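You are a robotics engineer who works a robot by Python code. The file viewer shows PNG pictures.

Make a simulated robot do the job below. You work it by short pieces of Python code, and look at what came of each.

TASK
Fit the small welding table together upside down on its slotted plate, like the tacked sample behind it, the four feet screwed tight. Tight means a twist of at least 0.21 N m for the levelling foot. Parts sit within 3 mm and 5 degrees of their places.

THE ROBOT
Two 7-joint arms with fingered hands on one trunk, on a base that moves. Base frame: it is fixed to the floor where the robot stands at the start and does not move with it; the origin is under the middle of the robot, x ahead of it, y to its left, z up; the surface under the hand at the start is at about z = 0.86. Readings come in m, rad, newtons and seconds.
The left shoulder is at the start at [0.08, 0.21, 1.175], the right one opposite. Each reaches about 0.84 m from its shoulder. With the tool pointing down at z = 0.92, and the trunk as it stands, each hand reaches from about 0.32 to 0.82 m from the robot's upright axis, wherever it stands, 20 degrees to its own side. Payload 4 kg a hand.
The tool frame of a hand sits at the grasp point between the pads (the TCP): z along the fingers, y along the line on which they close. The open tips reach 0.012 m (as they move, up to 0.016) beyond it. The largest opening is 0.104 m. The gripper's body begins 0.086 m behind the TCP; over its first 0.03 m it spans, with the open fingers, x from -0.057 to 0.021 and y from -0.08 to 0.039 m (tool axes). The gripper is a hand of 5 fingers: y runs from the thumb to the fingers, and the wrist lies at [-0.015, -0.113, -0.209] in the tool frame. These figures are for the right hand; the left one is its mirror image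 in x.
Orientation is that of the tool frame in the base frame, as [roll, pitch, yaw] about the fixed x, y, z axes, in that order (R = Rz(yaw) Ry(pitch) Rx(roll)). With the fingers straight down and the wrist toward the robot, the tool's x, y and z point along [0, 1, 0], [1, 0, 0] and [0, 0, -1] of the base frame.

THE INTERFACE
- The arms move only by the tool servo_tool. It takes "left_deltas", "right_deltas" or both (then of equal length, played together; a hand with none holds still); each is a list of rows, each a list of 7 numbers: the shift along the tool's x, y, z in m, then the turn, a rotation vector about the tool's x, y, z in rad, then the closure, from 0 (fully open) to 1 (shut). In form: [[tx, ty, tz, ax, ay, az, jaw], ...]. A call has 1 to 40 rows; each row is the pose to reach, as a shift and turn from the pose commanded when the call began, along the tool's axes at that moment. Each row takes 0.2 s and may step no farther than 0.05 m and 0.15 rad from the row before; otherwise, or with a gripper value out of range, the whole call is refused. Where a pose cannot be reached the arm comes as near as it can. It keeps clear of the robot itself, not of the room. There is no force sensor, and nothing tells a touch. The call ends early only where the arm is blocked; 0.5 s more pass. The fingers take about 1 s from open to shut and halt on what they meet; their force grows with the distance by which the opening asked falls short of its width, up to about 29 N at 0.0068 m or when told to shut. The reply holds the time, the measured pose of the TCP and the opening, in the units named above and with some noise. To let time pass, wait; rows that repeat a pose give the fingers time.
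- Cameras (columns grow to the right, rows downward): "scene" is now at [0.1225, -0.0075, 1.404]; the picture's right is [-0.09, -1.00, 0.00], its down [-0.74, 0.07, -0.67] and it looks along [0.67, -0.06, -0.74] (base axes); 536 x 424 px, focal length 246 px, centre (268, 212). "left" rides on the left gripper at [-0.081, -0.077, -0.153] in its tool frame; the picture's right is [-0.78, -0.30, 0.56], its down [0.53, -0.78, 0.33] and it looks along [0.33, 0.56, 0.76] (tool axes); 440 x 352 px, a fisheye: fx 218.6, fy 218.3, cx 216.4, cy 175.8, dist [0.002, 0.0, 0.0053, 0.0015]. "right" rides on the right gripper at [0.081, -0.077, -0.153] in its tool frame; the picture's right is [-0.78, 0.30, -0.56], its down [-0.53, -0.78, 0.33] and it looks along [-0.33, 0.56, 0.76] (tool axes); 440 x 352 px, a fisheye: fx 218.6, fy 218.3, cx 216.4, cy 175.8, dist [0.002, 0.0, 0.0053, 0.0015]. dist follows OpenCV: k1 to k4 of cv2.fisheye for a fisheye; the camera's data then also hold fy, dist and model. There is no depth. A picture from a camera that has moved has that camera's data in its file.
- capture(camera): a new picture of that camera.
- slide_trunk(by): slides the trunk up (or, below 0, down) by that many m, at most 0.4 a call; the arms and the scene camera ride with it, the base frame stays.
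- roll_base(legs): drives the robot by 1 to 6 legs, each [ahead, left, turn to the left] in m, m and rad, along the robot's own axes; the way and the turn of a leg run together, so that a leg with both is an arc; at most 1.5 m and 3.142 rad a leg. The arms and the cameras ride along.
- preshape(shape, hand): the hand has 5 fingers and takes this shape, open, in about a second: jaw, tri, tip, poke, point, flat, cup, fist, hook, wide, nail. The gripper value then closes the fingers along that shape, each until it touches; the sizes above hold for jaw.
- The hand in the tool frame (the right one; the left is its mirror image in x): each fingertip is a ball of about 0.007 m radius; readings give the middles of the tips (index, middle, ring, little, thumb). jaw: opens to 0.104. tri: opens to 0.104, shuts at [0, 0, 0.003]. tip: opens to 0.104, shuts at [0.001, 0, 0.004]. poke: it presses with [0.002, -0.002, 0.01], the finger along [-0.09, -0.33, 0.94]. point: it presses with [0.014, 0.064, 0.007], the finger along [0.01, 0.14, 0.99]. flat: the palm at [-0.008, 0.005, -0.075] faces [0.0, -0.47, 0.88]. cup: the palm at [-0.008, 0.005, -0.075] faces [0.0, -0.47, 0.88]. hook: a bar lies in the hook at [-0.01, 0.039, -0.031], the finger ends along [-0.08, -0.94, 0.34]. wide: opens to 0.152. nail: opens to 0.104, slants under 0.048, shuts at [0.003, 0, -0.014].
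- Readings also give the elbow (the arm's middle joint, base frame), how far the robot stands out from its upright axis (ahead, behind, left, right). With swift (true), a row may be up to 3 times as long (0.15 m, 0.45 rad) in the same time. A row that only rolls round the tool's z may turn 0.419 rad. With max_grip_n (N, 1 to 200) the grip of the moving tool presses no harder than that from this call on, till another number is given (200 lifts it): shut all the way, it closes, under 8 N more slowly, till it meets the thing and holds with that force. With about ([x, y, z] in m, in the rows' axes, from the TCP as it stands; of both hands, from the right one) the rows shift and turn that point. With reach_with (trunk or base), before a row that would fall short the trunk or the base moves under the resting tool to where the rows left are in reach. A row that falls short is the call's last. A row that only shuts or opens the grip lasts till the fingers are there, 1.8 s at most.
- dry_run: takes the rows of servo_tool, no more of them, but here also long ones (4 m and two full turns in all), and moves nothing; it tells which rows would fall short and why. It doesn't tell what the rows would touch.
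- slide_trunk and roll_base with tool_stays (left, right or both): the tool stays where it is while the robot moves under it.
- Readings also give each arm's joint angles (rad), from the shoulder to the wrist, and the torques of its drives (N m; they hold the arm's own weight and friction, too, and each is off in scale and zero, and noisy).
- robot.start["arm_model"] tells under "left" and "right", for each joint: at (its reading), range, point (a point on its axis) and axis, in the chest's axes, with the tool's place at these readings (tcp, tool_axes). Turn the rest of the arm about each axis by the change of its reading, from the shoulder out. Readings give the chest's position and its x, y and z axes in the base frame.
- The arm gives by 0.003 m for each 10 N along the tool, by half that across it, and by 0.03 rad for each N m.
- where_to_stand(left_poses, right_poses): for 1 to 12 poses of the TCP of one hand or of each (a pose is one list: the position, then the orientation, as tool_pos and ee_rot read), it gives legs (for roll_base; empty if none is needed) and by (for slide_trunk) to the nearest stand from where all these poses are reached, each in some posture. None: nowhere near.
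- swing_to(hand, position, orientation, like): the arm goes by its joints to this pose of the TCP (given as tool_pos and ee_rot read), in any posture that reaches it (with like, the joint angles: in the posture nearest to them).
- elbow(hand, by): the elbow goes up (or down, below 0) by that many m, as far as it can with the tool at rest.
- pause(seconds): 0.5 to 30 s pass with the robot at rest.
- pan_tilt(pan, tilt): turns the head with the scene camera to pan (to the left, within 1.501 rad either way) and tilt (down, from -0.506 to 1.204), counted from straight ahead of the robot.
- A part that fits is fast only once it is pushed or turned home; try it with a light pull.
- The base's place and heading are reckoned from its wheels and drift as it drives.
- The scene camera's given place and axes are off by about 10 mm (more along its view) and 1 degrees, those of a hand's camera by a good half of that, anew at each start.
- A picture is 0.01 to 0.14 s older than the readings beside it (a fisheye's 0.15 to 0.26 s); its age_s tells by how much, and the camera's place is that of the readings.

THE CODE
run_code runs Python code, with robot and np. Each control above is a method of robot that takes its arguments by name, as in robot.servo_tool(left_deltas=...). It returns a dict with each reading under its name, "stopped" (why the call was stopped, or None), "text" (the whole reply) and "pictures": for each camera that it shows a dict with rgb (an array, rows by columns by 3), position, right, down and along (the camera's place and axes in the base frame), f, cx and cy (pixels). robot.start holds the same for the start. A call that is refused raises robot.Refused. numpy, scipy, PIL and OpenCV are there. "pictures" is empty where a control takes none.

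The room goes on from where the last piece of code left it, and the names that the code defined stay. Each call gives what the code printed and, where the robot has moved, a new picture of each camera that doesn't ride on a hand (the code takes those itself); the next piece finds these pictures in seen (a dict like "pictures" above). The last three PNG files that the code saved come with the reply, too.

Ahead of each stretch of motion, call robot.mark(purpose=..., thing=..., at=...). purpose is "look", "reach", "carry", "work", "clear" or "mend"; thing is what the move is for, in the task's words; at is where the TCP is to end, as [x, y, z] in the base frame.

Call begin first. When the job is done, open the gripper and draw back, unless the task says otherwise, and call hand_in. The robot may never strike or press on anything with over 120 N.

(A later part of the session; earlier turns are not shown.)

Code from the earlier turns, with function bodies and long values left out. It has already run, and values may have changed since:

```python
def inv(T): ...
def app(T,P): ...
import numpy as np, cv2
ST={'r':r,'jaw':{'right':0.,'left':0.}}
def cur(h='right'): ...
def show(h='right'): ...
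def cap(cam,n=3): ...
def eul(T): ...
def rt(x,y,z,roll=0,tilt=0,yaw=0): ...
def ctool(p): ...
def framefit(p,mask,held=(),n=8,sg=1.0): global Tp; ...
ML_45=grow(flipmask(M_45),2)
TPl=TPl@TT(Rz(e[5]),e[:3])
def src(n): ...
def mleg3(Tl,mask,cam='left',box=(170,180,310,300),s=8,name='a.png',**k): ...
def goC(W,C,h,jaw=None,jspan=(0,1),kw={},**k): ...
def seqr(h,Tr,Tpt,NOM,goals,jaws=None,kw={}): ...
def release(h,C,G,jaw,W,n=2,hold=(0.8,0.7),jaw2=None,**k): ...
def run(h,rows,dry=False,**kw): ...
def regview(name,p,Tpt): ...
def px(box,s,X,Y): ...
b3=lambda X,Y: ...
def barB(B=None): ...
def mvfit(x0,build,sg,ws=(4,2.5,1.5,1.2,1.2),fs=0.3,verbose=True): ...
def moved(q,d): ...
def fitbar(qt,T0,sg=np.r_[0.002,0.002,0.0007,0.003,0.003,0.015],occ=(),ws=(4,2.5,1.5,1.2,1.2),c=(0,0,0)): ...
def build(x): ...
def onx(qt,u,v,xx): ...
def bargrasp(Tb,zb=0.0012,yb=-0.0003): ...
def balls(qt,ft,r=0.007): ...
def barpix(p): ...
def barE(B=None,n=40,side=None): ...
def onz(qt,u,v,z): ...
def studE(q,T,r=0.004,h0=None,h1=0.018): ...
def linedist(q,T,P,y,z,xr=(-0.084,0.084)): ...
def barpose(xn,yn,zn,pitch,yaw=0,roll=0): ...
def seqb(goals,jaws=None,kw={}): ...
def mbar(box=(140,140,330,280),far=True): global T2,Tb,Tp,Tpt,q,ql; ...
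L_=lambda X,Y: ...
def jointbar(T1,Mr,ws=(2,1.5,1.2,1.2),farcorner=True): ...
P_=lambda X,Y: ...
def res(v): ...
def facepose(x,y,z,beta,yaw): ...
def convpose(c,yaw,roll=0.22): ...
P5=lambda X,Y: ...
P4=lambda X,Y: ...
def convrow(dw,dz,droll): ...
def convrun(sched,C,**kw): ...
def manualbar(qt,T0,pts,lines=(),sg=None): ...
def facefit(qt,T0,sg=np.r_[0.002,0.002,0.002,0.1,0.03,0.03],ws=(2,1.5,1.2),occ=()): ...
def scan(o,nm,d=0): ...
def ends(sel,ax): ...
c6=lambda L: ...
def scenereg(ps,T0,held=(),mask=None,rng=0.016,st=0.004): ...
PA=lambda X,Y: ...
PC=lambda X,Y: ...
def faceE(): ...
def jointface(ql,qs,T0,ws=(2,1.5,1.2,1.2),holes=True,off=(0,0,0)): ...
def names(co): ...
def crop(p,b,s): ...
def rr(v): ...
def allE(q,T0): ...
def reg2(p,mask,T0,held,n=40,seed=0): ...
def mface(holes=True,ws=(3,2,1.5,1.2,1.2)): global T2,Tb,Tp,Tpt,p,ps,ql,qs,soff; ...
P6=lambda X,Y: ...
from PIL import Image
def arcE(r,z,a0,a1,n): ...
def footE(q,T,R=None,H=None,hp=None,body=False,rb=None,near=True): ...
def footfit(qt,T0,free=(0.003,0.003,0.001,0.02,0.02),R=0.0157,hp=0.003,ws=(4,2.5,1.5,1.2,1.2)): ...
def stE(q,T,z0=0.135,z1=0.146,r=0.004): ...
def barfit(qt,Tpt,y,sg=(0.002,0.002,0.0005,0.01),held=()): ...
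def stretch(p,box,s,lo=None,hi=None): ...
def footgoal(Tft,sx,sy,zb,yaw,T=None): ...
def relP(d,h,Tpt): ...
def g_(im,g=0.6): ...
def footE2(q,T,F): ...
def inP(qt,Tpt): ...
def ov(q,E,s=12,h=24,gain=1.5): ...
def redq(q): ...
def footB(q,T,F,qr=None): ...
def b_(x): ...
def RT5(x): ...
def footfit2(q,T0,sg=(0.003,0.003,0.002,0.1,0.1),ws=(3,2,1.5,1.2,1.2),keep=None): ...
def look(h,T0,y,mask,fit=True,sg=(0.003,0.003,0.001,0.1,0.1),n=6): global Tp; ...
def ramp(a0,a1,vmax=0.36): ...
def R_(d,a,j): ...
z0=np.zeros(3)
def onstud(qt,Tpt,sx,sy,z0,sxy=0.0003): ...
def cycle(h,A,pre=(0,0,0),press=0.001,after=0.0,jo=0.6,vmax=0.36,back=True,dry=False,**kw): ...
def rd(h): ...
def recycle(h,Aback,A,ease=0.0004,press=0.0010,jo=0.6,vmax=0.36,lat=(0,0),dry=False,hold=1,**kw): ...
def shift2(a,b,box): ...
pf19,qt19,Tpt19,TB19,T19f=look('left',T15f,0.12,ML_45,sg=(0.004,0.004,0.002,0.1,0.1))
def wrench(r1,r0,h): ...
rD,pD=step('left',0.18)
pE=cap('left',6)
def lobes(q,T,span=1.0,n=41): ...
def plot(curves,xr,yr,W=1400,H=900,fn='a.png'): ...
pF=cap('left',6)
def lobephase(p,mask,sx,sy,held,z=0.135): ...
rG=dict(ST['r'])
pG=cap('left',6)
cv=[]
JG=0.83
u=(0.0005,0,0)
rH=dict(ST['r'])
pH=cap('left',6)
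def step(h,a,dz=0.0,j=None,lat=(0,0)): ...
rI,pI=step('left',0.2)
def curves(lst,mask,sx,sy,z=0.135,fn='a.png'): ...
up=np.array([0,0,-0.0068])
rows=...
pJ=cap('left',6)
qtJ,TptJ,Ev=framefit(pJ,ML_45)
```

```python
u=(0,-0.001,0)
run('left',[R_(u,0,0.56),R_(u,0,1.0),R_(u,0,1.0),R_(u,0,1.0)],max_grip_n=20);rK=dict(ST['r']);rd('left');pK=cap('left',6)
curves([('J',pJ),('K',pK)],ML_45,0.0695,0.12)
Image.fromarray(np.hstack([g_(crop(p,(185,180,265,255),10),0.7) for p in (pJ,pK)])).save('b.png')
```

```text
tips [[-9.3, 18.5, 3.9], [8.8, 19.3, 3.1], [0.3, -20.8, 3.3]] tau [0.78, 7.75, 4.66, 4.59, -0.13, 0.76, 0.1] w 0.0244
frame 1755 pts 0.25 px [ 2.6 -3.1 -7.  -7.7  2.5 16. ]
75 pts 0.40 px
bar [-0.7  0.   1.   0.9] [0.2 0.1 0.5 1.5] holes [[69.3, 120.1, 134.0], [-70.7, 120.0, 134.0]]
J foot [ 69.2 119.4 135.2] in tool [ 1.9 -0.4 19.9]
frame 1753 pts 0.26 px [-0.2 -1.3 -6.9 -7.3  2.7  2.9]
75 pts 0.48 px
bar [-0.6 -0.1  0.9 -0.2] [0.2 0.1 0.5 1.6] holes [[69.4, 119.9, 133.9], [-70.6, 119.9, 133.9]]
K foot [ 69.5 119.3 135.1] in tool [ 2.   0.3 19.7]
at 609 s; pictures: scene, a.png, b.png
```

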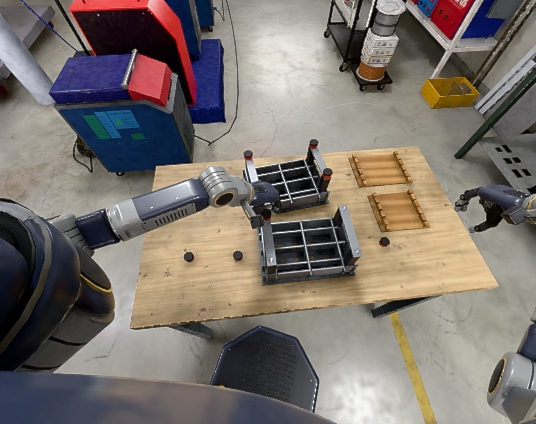

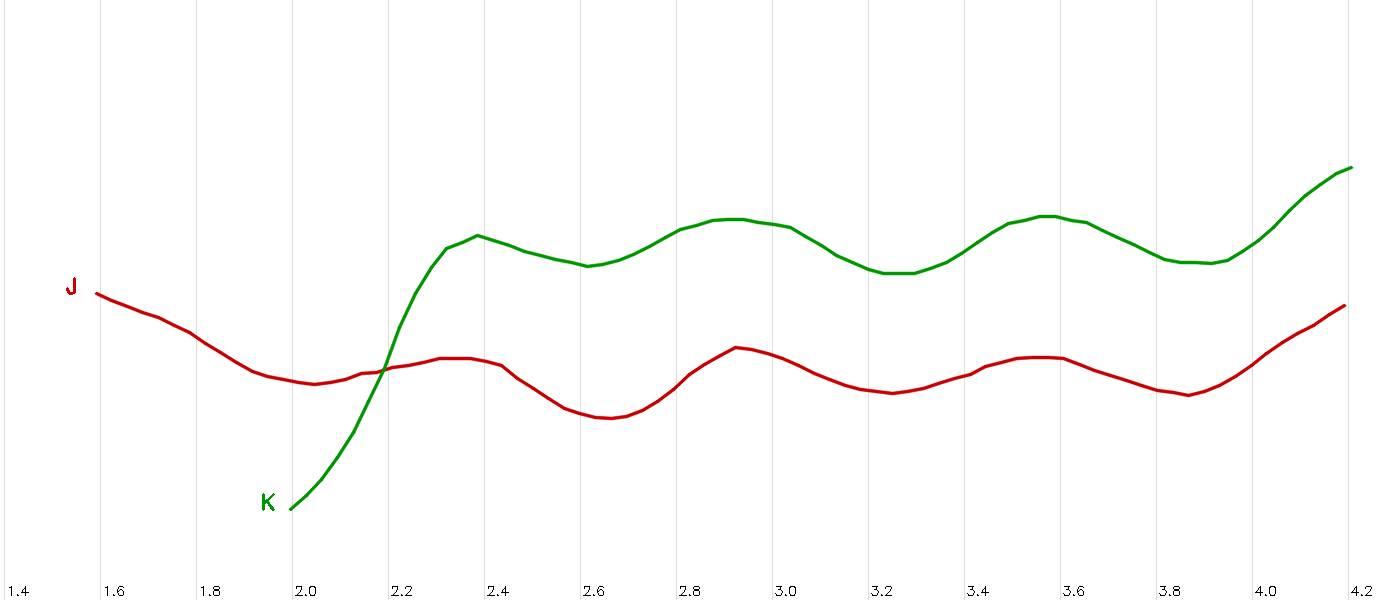

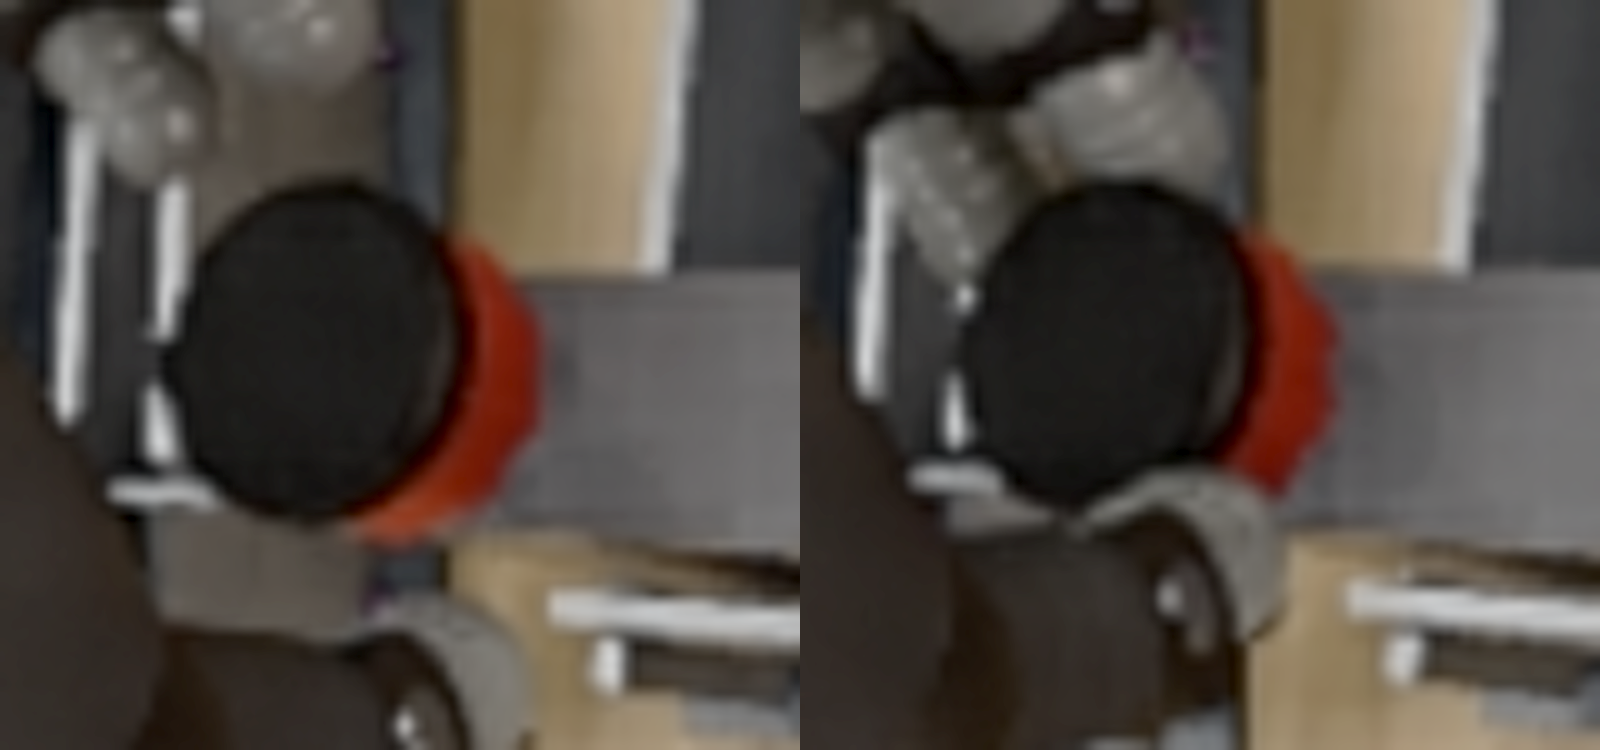

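```python
JG=1.0
rL,pL=step('left',0.17);wrench(rL,rK,'left');show('left')
curves([('K',pK),('L',pL)],ML_45,0.0695,0.12)
Image.fromarray(np.hstack([g_(crop(p,(185,180,265,255),10),0.7) for p in (pK,pL)])).save('b.png')
```

```text
tips [[-9.3, 18.5, 3.9], [8.8, 19.3, 3.1], [-1.9, -21.6, 3.4]] tau [1.03, 8.24, 5.07, 4.3, 0.06, 0.78, 0.12] w 0.0243
F [0.2 0.6 0.7] M [-0.04  0.07 -0.02] sdMz 0.10
left P: [ 68.5 118.8 147.9] rpy [  0.4   -0.66 -67.62] open 24.3 q [ 1.08  0.93 -1.87  1.65  0.94 -0.73 -0.08] tau [1.  8.2 5.1 4.3 0.1 0.8 0.1] elbow [-0.08  0.51  0.4 ] t 609.7
frame 1758 pts 0.26 px [-0.2 -1.3 -6.9 -7.5  3.2  2.4]
75 pts 0.48 px
bar [-0.8 -0.1  0.9  0.4] [0.2 0.1 0.5 1.6] holes [[69.2, 119.9, 133.9], [-70.8, 119.8, 133.9]]
K foot [ 69.4 119.3 135.1] in tool [ 2.1  0.4 19.8]
frame 1695 pts 0.26 px [-1.8 -0.9 -6.9 -6.5  4.9 -3.5]
54 pts 0.20 px
bar [-0.9 -0.7  0.4  2.7] [0.2 0.2 0.5 1.5] holes [[69.1, 119.5, 133.4], [-70.9, 119.1, 133.4]]
L foot [ 69.8 119.4 135.2] in tool [ 2.   0.2 19.8]
at 610 s; pictures: scene, a.png, b.png
```

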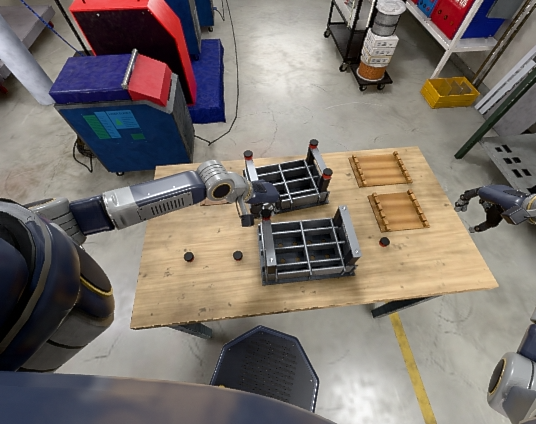

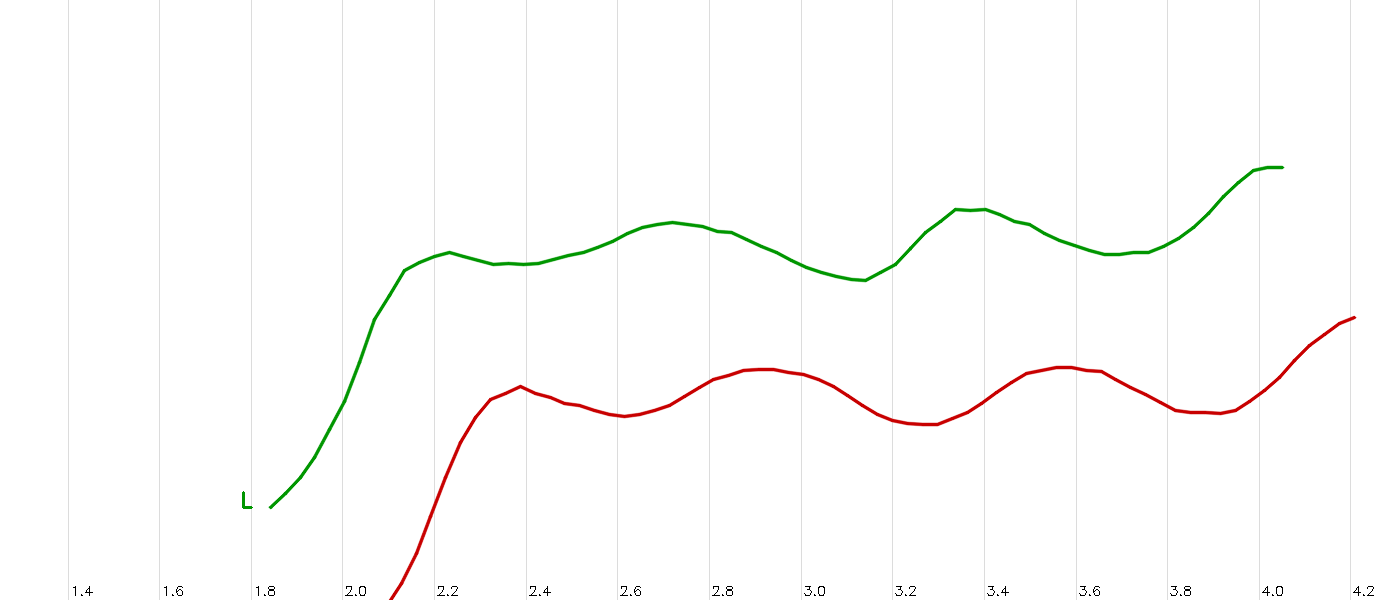

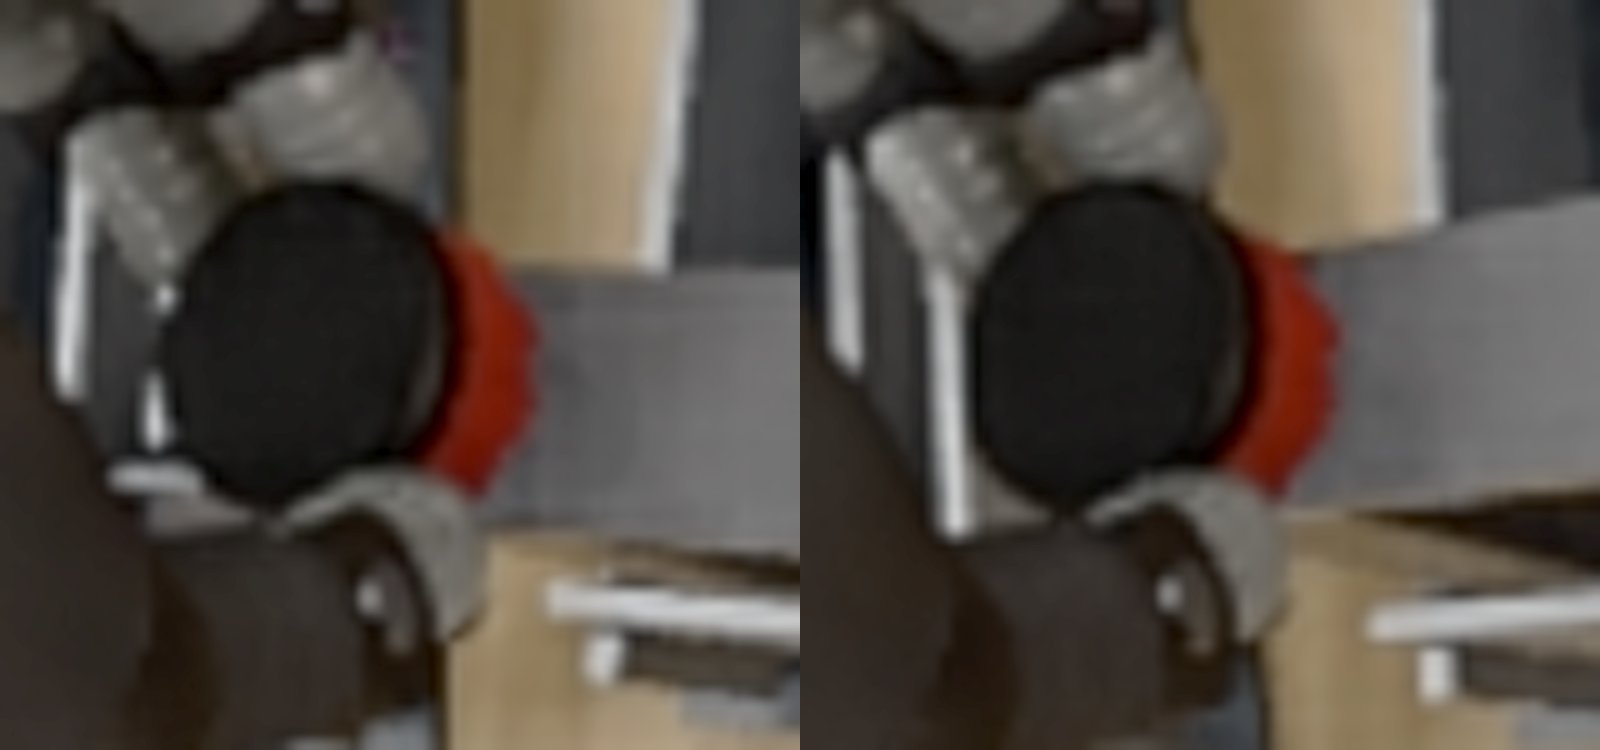

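```python
rM,pM=step('left',0.2);wrench(rM,rL,'left');show('left')
curves([('K',pK),('L',pL),('M',pM)],ML_45,0.0695,0.12)
Image.fromarray(np.hstack([g_(crop(p,(185,180,265,255),10),0.7) for p in (pL,pM)])).save('b.png')
```

```text
tips [[-9.3, 18.5, 3.9], [8.8, 19.3, 3.1], [-1.9, -21.6, 3.4]] tau [0.14, 10.13, 5.32, 3.75, 0.35, 0.68, 0.08] w 0.0243
F [0.2 0.4 0.7] M [ 0.02  0.13 -0.13] sdMz 0.10
left P: [ 68.6 118.5 147.9] rpy [  0.46  -0.38 -79.25] open 24.3 q [ 1.02  1.03 -1.88  1.58  1.25 -0.69 -0.42] tau [ 0.1 10.1  5.3  3.8  0.4  0.7  0.1] elbow [-0.06  0.5   0.42] t 611.0
frame 1753 pts 0.26 px [-0.2 -1.3 -6.9 -7.3  4.   2.1]
75 pts 0.48 px
bar [-0.9 -0.1  1.   0.7] [0.2 0.1 0.5 1.6] holes [[69.1, 119.9, 134.0], [-70.9, 119.8, 134.0]]
K foot [ 69.2 119.4 135.1] in tool [ 2.1  0.3 19.8]
frame 1695 pts 0.26 px [-1.8 -0.9 -6.9 -6.5  5.3 -3.6]
55 pts 0.18 px
bar [-0.9 -0.7  0.4  2.5] [0.2 0.2 0.5 1.5] holes [[69.1, 119.5, 133.4], [-70.9, 119.1, 133.4]]
L foot [ 69.8 119.4 135.2] in tool [ 1.9  0.3 19.8]
frame 1664 pts 0.25 px [-1.3 -1.1 -5.8 -6.1  5.4 -6.9]
76 pts 0.35 px
bar [-0.4 -0.4  1.1  0.7] [0.2 0.2 0.4 1.5] holes [[69.6, 119.7, 134.1], [-70.4, 119.6, 134.1]]
M foot [ 69.7 119.6 135.2] in tool [ 1.9  0.1 19.6]
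at 611 s; pictures: scene, a.png, b.png
```

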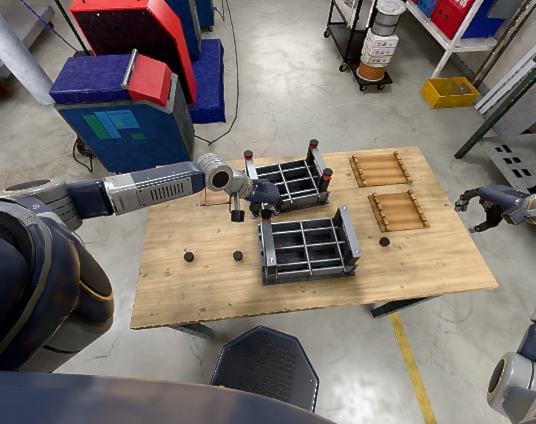

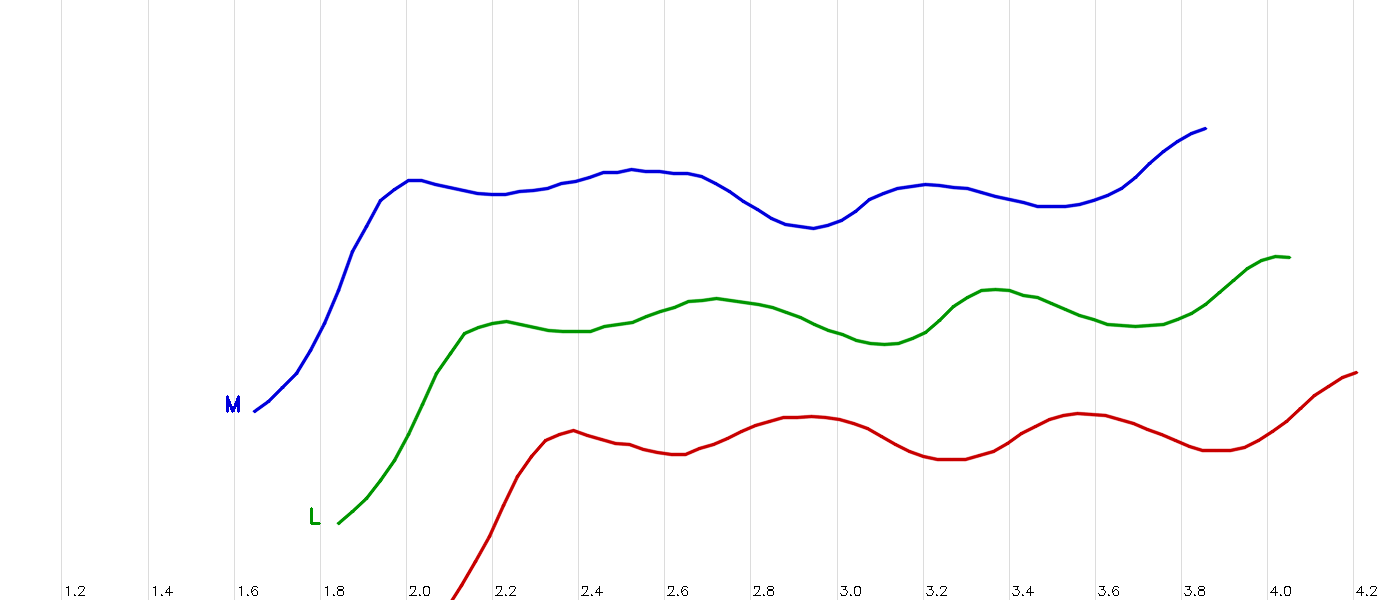

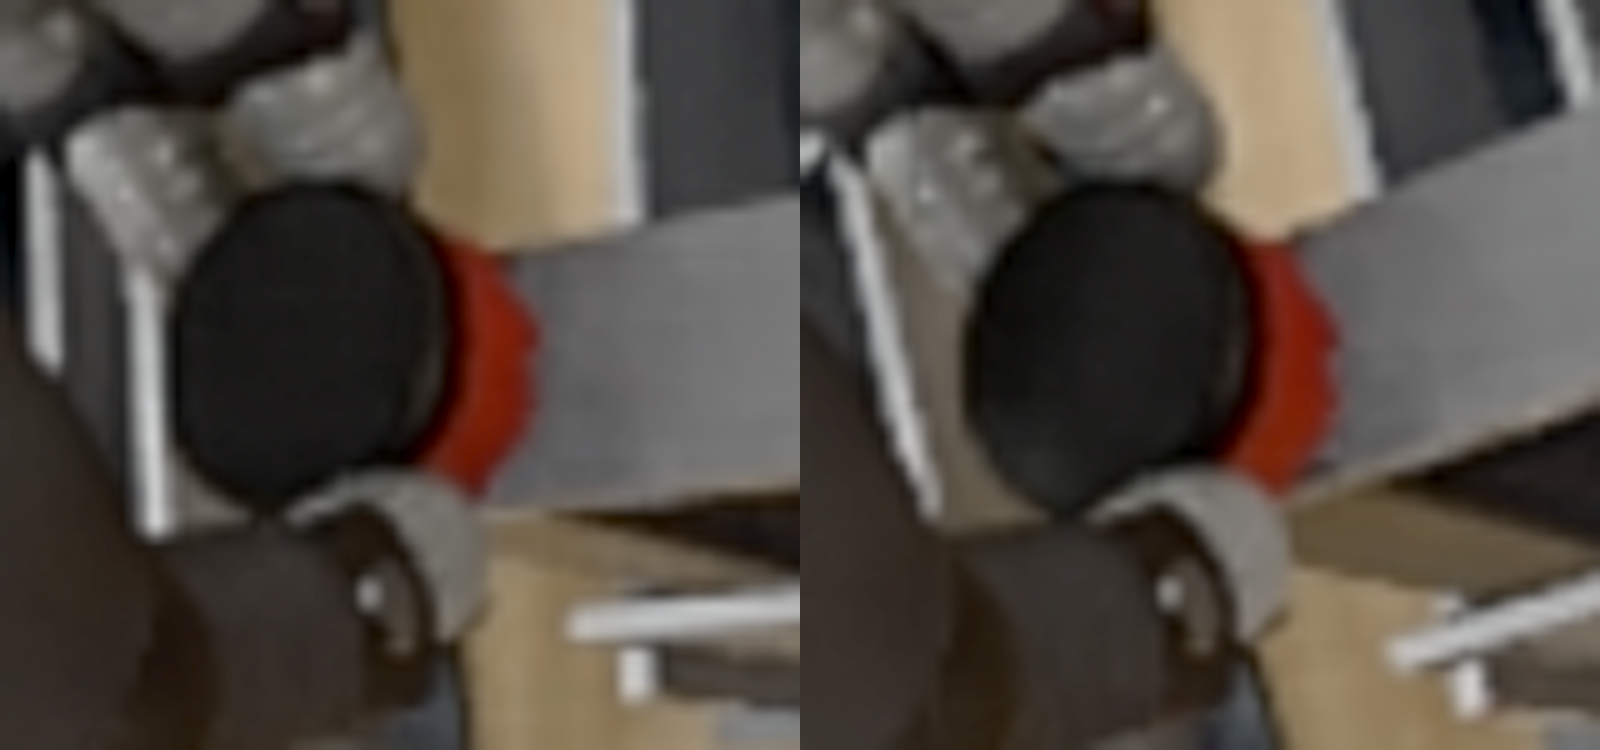

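```python
rN,pN=step('left',0.42);wrench(rN,rM,'left');show('left')
curves([('E',pE),('M',pM),('N',pN)],ML_45,0.0695,0.12)
Image.fromarray(np.hstack([g_(crop(p,(185,180,265,255),10),0.7) for p in (pM,pN)])).save('b.png')
```

```text
tips [[-9.3, 18.5, 3.9], [8.8, 19.3, 3.1], [-0.5, -19.8, 2.9]] tau [0.75, 10.7, 5.42, 3.67, 0.62, 0.46, 0.11] w 0.0232
F [-0.5  1.7  2.1] M [-0.06  0.05 -0.02] sdMz 0.09
left P: [ 68.9 118.7 147.9] rpy [   0.8    -0.15 -102.81] open 23.2 q [ 0.91  1.04 -1.77  1.4   1.64 -0.9  -1.08] tau [ 0.8 10.7  5.4  3.7  0.6  0.5  0.1] elbow [-0.04  0.48  0.43] t 612.3
frame 1137 pts 0.26 px [-1.8 -0.8 -7.2 -1.4  9.   0.8]
73 pts 0.30 px
bar [-0.  -1.1  0.7  6.2] [0.6 0.3 0.5 1.8] holes [[70.0, 119.3, 133.7], [-70.0, 118.5, 133.7]]
E foot [ 69.7 119.4 135.2] in tool [ 1.9 -1.2 13.4]
frame 1666 pts 0.25 px [-1.3 -1.1 -5.7 -5.   6.4 -6.9]
77 pts 0.36 px
bar [-0.4 -0.2  1.2  0.3] [0.2 0.2 0.4 1.5] holes [[69.6, 119.8, 134.2], [-70.4, 119.8, 134.2]]
M foot [ 69.5 119.7 135.2] in tool [ 1.8  0.1 19.5]
frame 1511 pts 0.26 px [-0.8 -1.9 -7.2 -4.2  6.   3.6]
76 pts 0.31 px
bar [ 0.  -0.9  1.  -1. ] [0.4 0.3 0.5 1.7] holes [[70.0, 119.1, 134.0], [-70.0, 119.2, 134.0]]
N foot [ 70.1 119.1 135.1] in tool [ 1.5  0.1 19.5]
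at 612 s; pictures: scene, a.png, b.png
```

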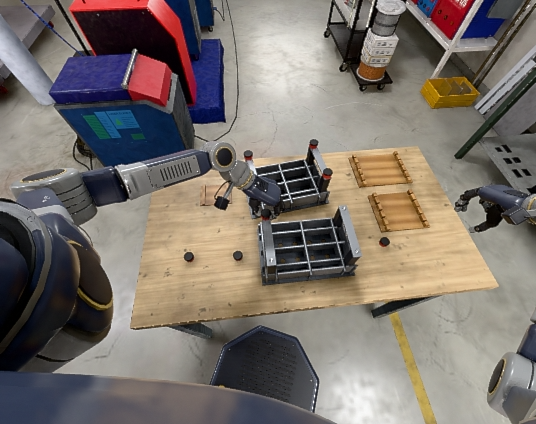

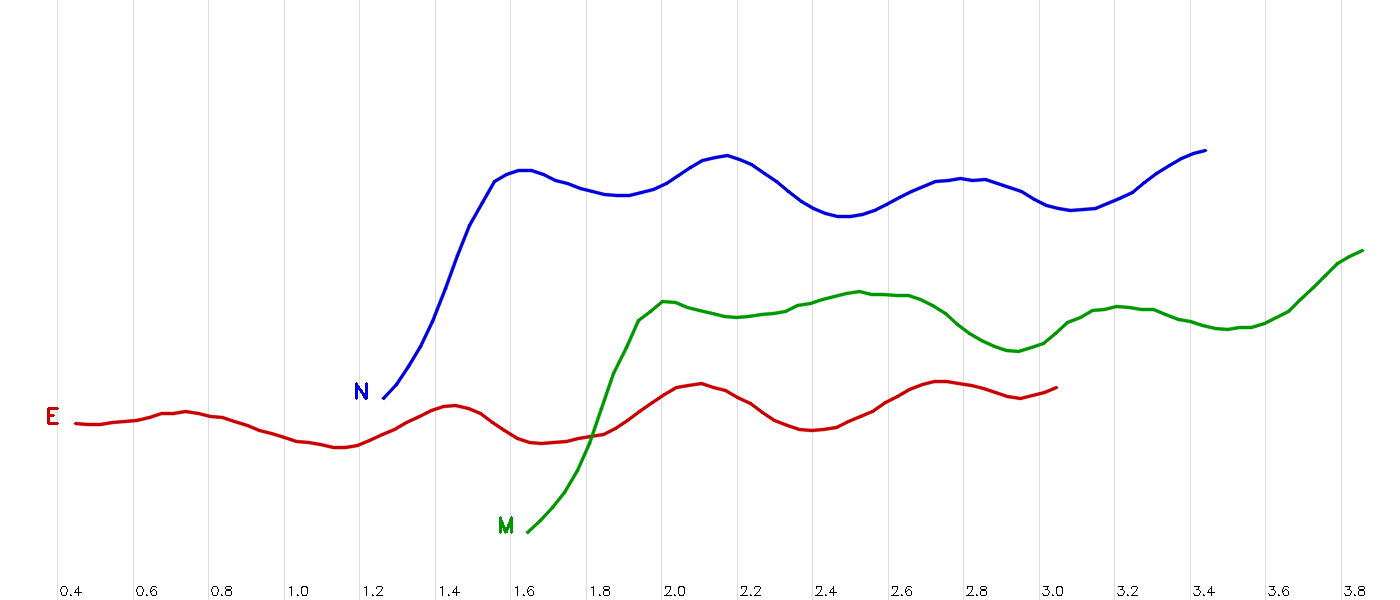

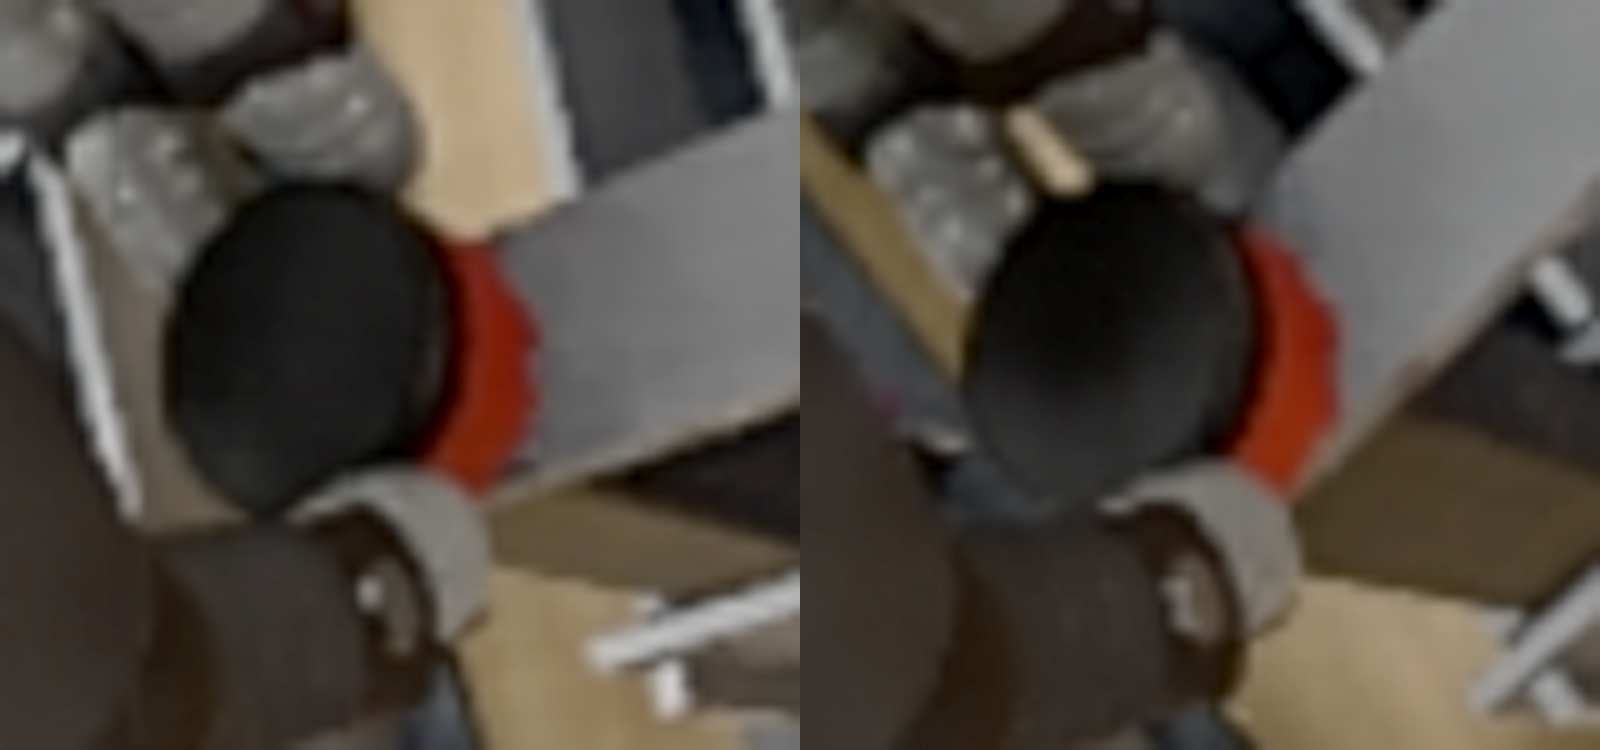

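```python
rO,pO=step('left',0.2);wrench(rO,rN,'left');show('left')
curves([('E',pE),('N',pN),('O',pO)],ML_45,0.0695,0.12)
Image.fromarray(np.hstack([g_(crop(p,(185,180,265,255),10),0.7) for p in (pN,pO)])).save('b.png')
```

```text
tips [[-8.5, 17.4, 3.8], [8.6, 18.1, 4.0], [-2.0, -20.4, 3.1]] tau [0.39, 12.03, 5.47, 3.33, 0.82, 0.07, 0.08] w 0.0223
F [-0.3  1.4  2.1] M [ 0.02  0.08 -0.14] sdMz 0.09
left P: [ 69.  118.6 147.9] rpy [   0.63   -0.15 -114.73] open 22.3 q [ 0.84  1.05 -1.73  1.3   1.74 -1.03 -1.32] tau [ 0.4 12.   5.5  3.3  0.8  0.1  0.1] elbow [-0.03  0.47  0.43] t 613.2
frame 1133 pts 0.26 px [-1.7 -0.7 -7.3 -1.4  8.6  1.4]
73 pts 0.29 px
bar [ 0.  -1.1  0.7  5.7] [0.6 0.3 0.5 1.8] holes [[70.0, 119.3, 133.7], [-70.0, 118.5, 133.7]]
E foot [ 69.8 119.4 135.3] in tool [ 1.9 -1.2 13.4]
frame 1511 pts 0.26 px [-0.8 -1.9 -7.2 -3.2  6.7  3.8]
75 pts 0.33 px
bar [ 0.  -0.7  1.  -1.9] [0.4 0.3 0.4 1.7] holes [[70.0, 119.1, 134.0], [-70.0, 119.4, 134.0]]
N foot [ 70.  119.2 135.1] in tool [ 1.5  0.1 19.5]
frame 1234 pts 0.23 px [-2.8  0.  -7.8 -1.2  7.2 -7.8]
79 pts 0.24 px
bar [-0.3 -1.1  0.8 -2.8] [0.5 0.3 0.4 1.8] holes [[69.7, 118.7, 133.8], [-70.3, 119.1, 133.8]]
O foot [ 70.2 118.8 135.1] in tool [ 1.5 -0.1 19.3]
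at 613 s; pictures: scene, a.png, b.png
```

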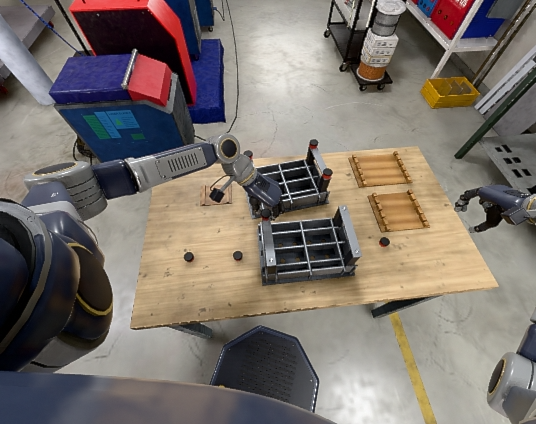

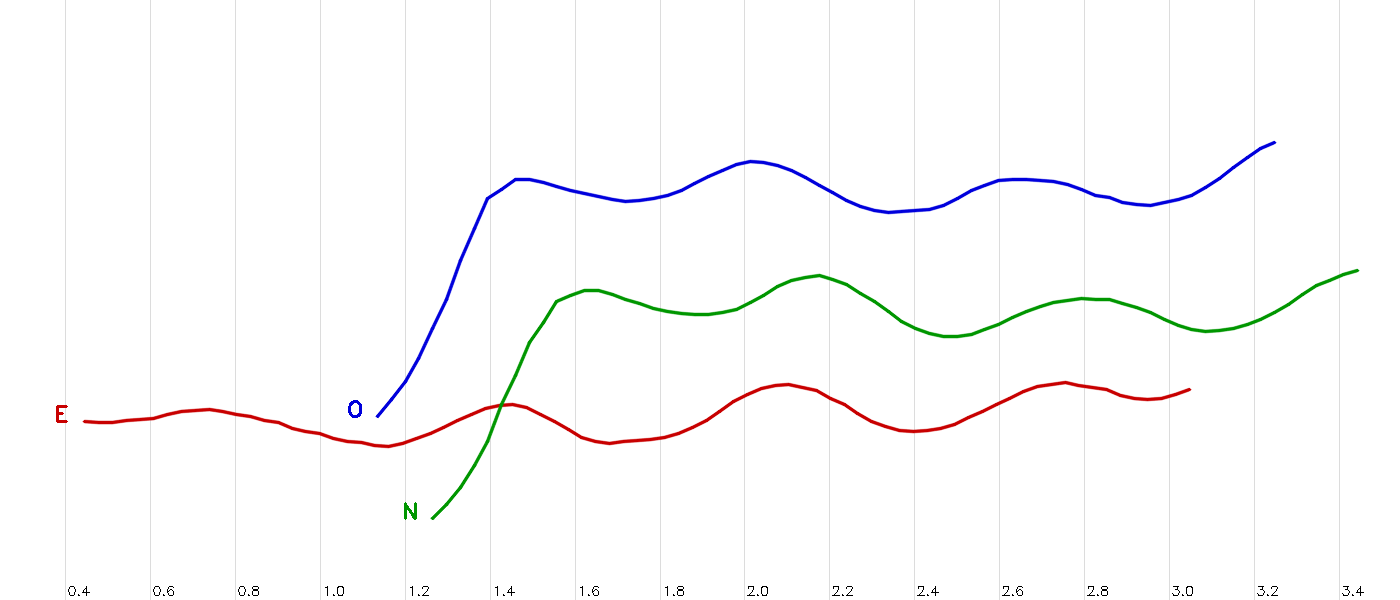

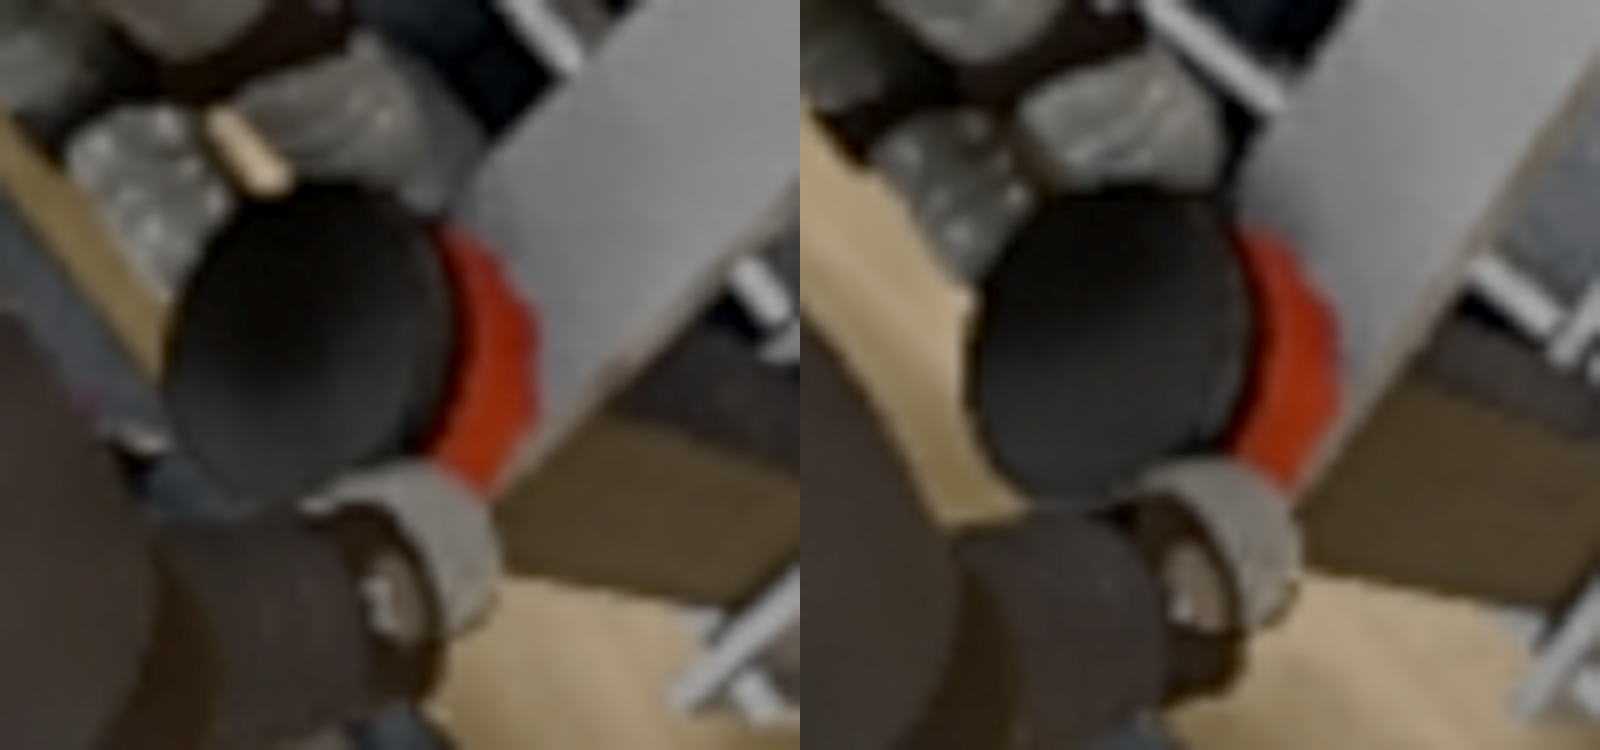

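```python
rP_,pP=step('left',0.2);wrench(rP_,rO,'left');show('left')
curves([('N',pN),('O',pO),('P',pP)],ML_45,0.0695,0.12)
Image.fromarray(np.hstack([g_(crop(p,(185,180,265,255),10),0.7) for p in (pO,pP)])).save('b.png')
```

```text
tips [[-8.5, 17.4, 3.8], [8.6, 18.1, 4.0], [-1.7, -21.5, 3.0]] tau [0.08, 12.28, 5.14, 3.54, 1.03, -0.1, 0.0] w 0.0216
F [-0.6 -0.1  0.5] M [-0.02  0.02 -0.13] sdMz 0.09
left P: [ 67.4 117.5 147.8] rpy [   0.57   -0.09 -125.9 ] open 21.6 q [ 0.75  1.07 -1.7   1.2   1.81 -1.16 -1.52] tau [ 0.1 12.3  5.1  3.5  1.  -0.1  0. ] elbow [-0.02  0.45  0.43] t 614.5
frame 1513 pts 0.26 px [-0.8 -1.9 -7.1 -3.1  6.6  3.4]
76 pts 0.32 px
bar [ 0.  -0.7  1.  -1.4] [0.4 0.3 0.4 1.7] holes [[70.0, 119.2, 134.0], [-70.0, 119.4, 134.0]]
N foot [ 70.  119.2 135.1] in tool [ 1.5  0.  19.4]
frame 1233 pts 0.24 px [-2.8  0.  -7.8 -1.2  7.2 -7.8]
78 pts 0.26 px
bar [-0.1 -1.   0.9 -2.6] [0.5 0.3 0.5 1.8] holes [[69.9, 118.8, 133.9], [-70.1, 119.2, 133.9]]
O foot [ 70.2 118.8 135.1] in tool [ 1.5 -0.1 19.3]
frame 1146 pts 0.27 px [-2.2 -2.3 -8.4 -0.8  8.   1.7]
76 pts 0.27 px
bar [ 0.2 -0.2  0.7 -7.3] [0.6 0.3 0.5 1.9] holes [[70.2, 119.3, 133.7], [-69.8, 120.3, 133.7]]
P foot [ 70.4 119.6 135.2] in tool [ 1.6  0.  19.6]
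at 614 s; pictures: scene, a.png, b.png
```

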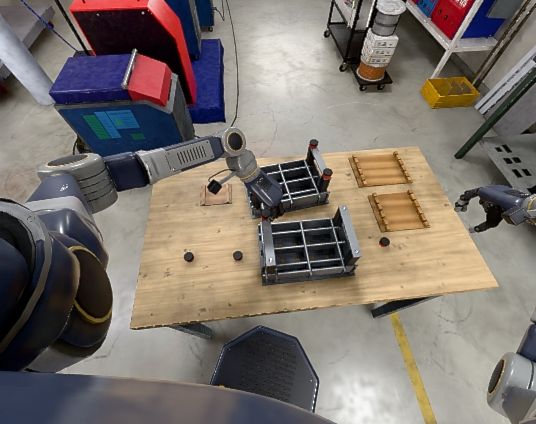

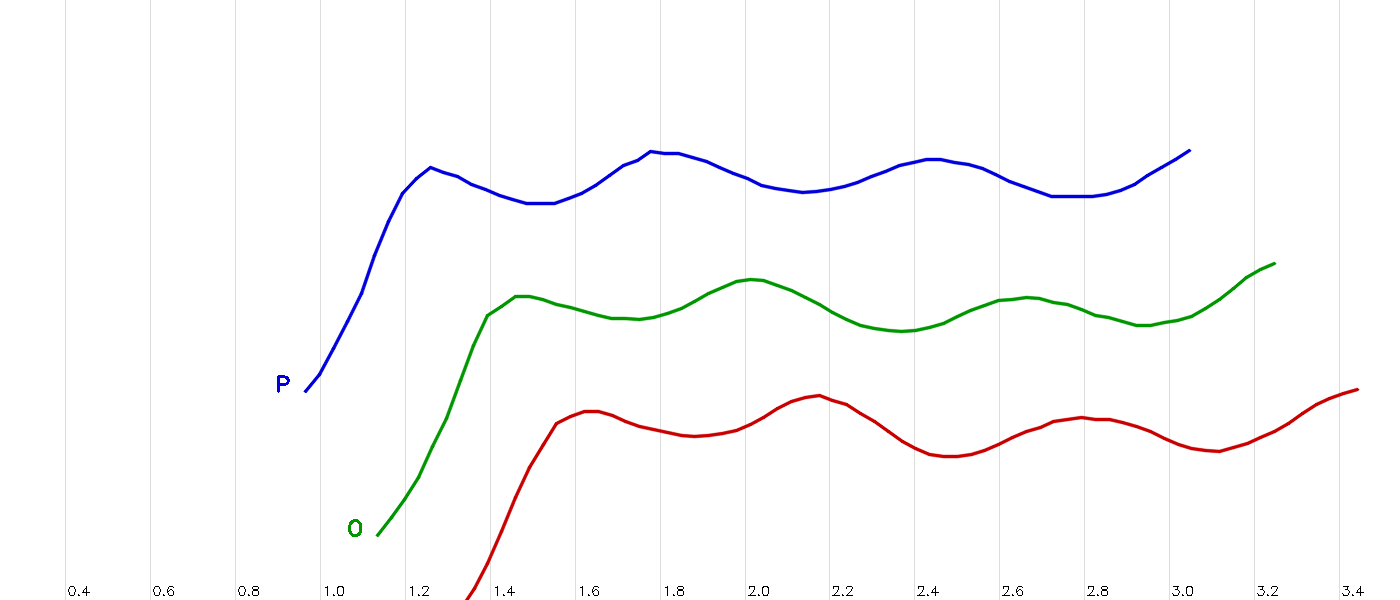

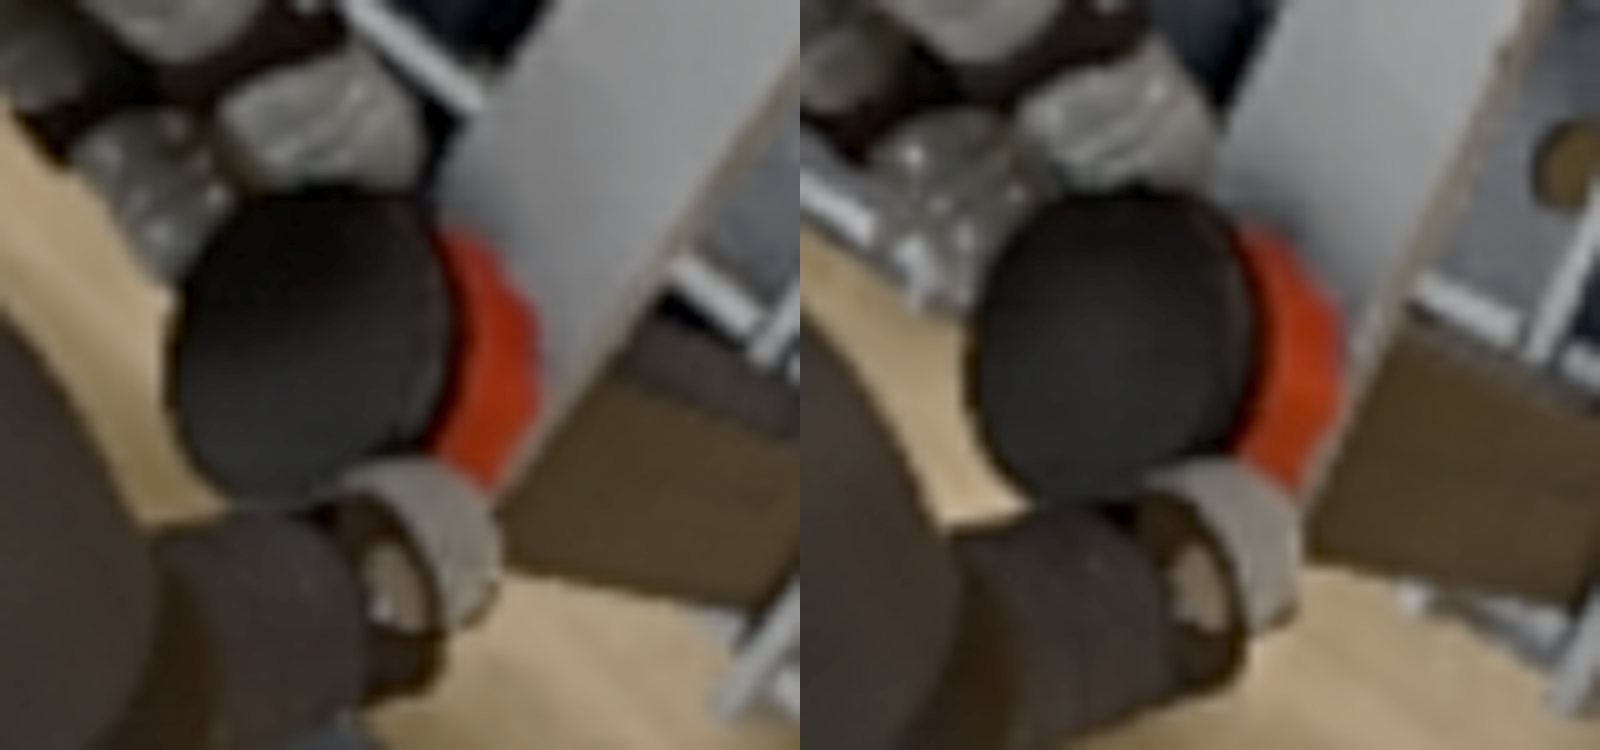

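```python
robot.mark(purpose='work',thing='levelling foot',at=cur('left')[:3,3].round(3).tolist())
rQ,pQ=step('left',0.55);wrench(rQ,rP_,'left');show('left')
curves([('O',pO),('P',pP),('Q',pQ)],ML_45,0.0695,0.12)
Image.fromarray(np.hstack([g_(crop(p,(185,180,265,255),10),0.7) for p in (pP,pQ)])).save('b.png')
```

```text
tips [[-10.1, 17.4, 4.1], [10.4, 17.4, 2.4], [-4.9, -19.7, 3.5]] tau [0.01, 12.59, 3.88, 3.22, 1.03, -1.13, 0.01] w 0.0216
F [-1.9  3.   1.3] M [ 0.01  0.05 -0.18] sdMz 0.08
left P: [ 67.7 117.2 147.4] rpy [   0.97    0.32 -156.83] open 21.6 q [ 0.52  1.13 -1.65  0.96  1.86 -1.46 -1.98] tau [ 0.  12.6  3.9  3.2  1.  -1.1  0. ] elbow [0.01 0.39 0.44] t 615.8
frame 1235 pts 0.24 px [-2.8  0.  -7.9 -0.7  8.1 -8. ]
79 pts 0.24 px
bar [-0.1 -0.9  1.  -2.9] [0.4 0.3 0.4 1.7] holes [[69.9, 118.9, 134.0], [-70.1, 119.3, 134.0]]
O foot [ 70.1 118.9 135.1] in tool [ 1.5 -0.1 19.3]
frame 1142 pts 0.27 px [-2.2 -2.3 -8.4 -0.6  8.4  1.6]
76 pts 0.32 px
bar [ 1.3 -0.1  0.8 -7.4] [0.5 0.3 0.4 2. ] holes [[71.3, 119.3, 133.8], [-68.7, 120.4, 133.8]]
P foot [ 70.3 119.6 135.2] in tool [ 1.6  0.1 19.6]
frame 662 pts 0.33 px [-2.5 -1.3 -6.7  2.3  4.9  4.6]
67 pts 0.24 px
bar [ -1.    0.6   0.1 -15.6] [0.8 0.3 0.5 1.9] holes [[69.0, 119.5, 133.1], [-71.0, 121.7, 133.1]]
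Q foot [ 70.7 120.1 135.1] in tool [ 0.  -0.4 18.8]
at 616 s; pictures: scene, a.png, b.png
```

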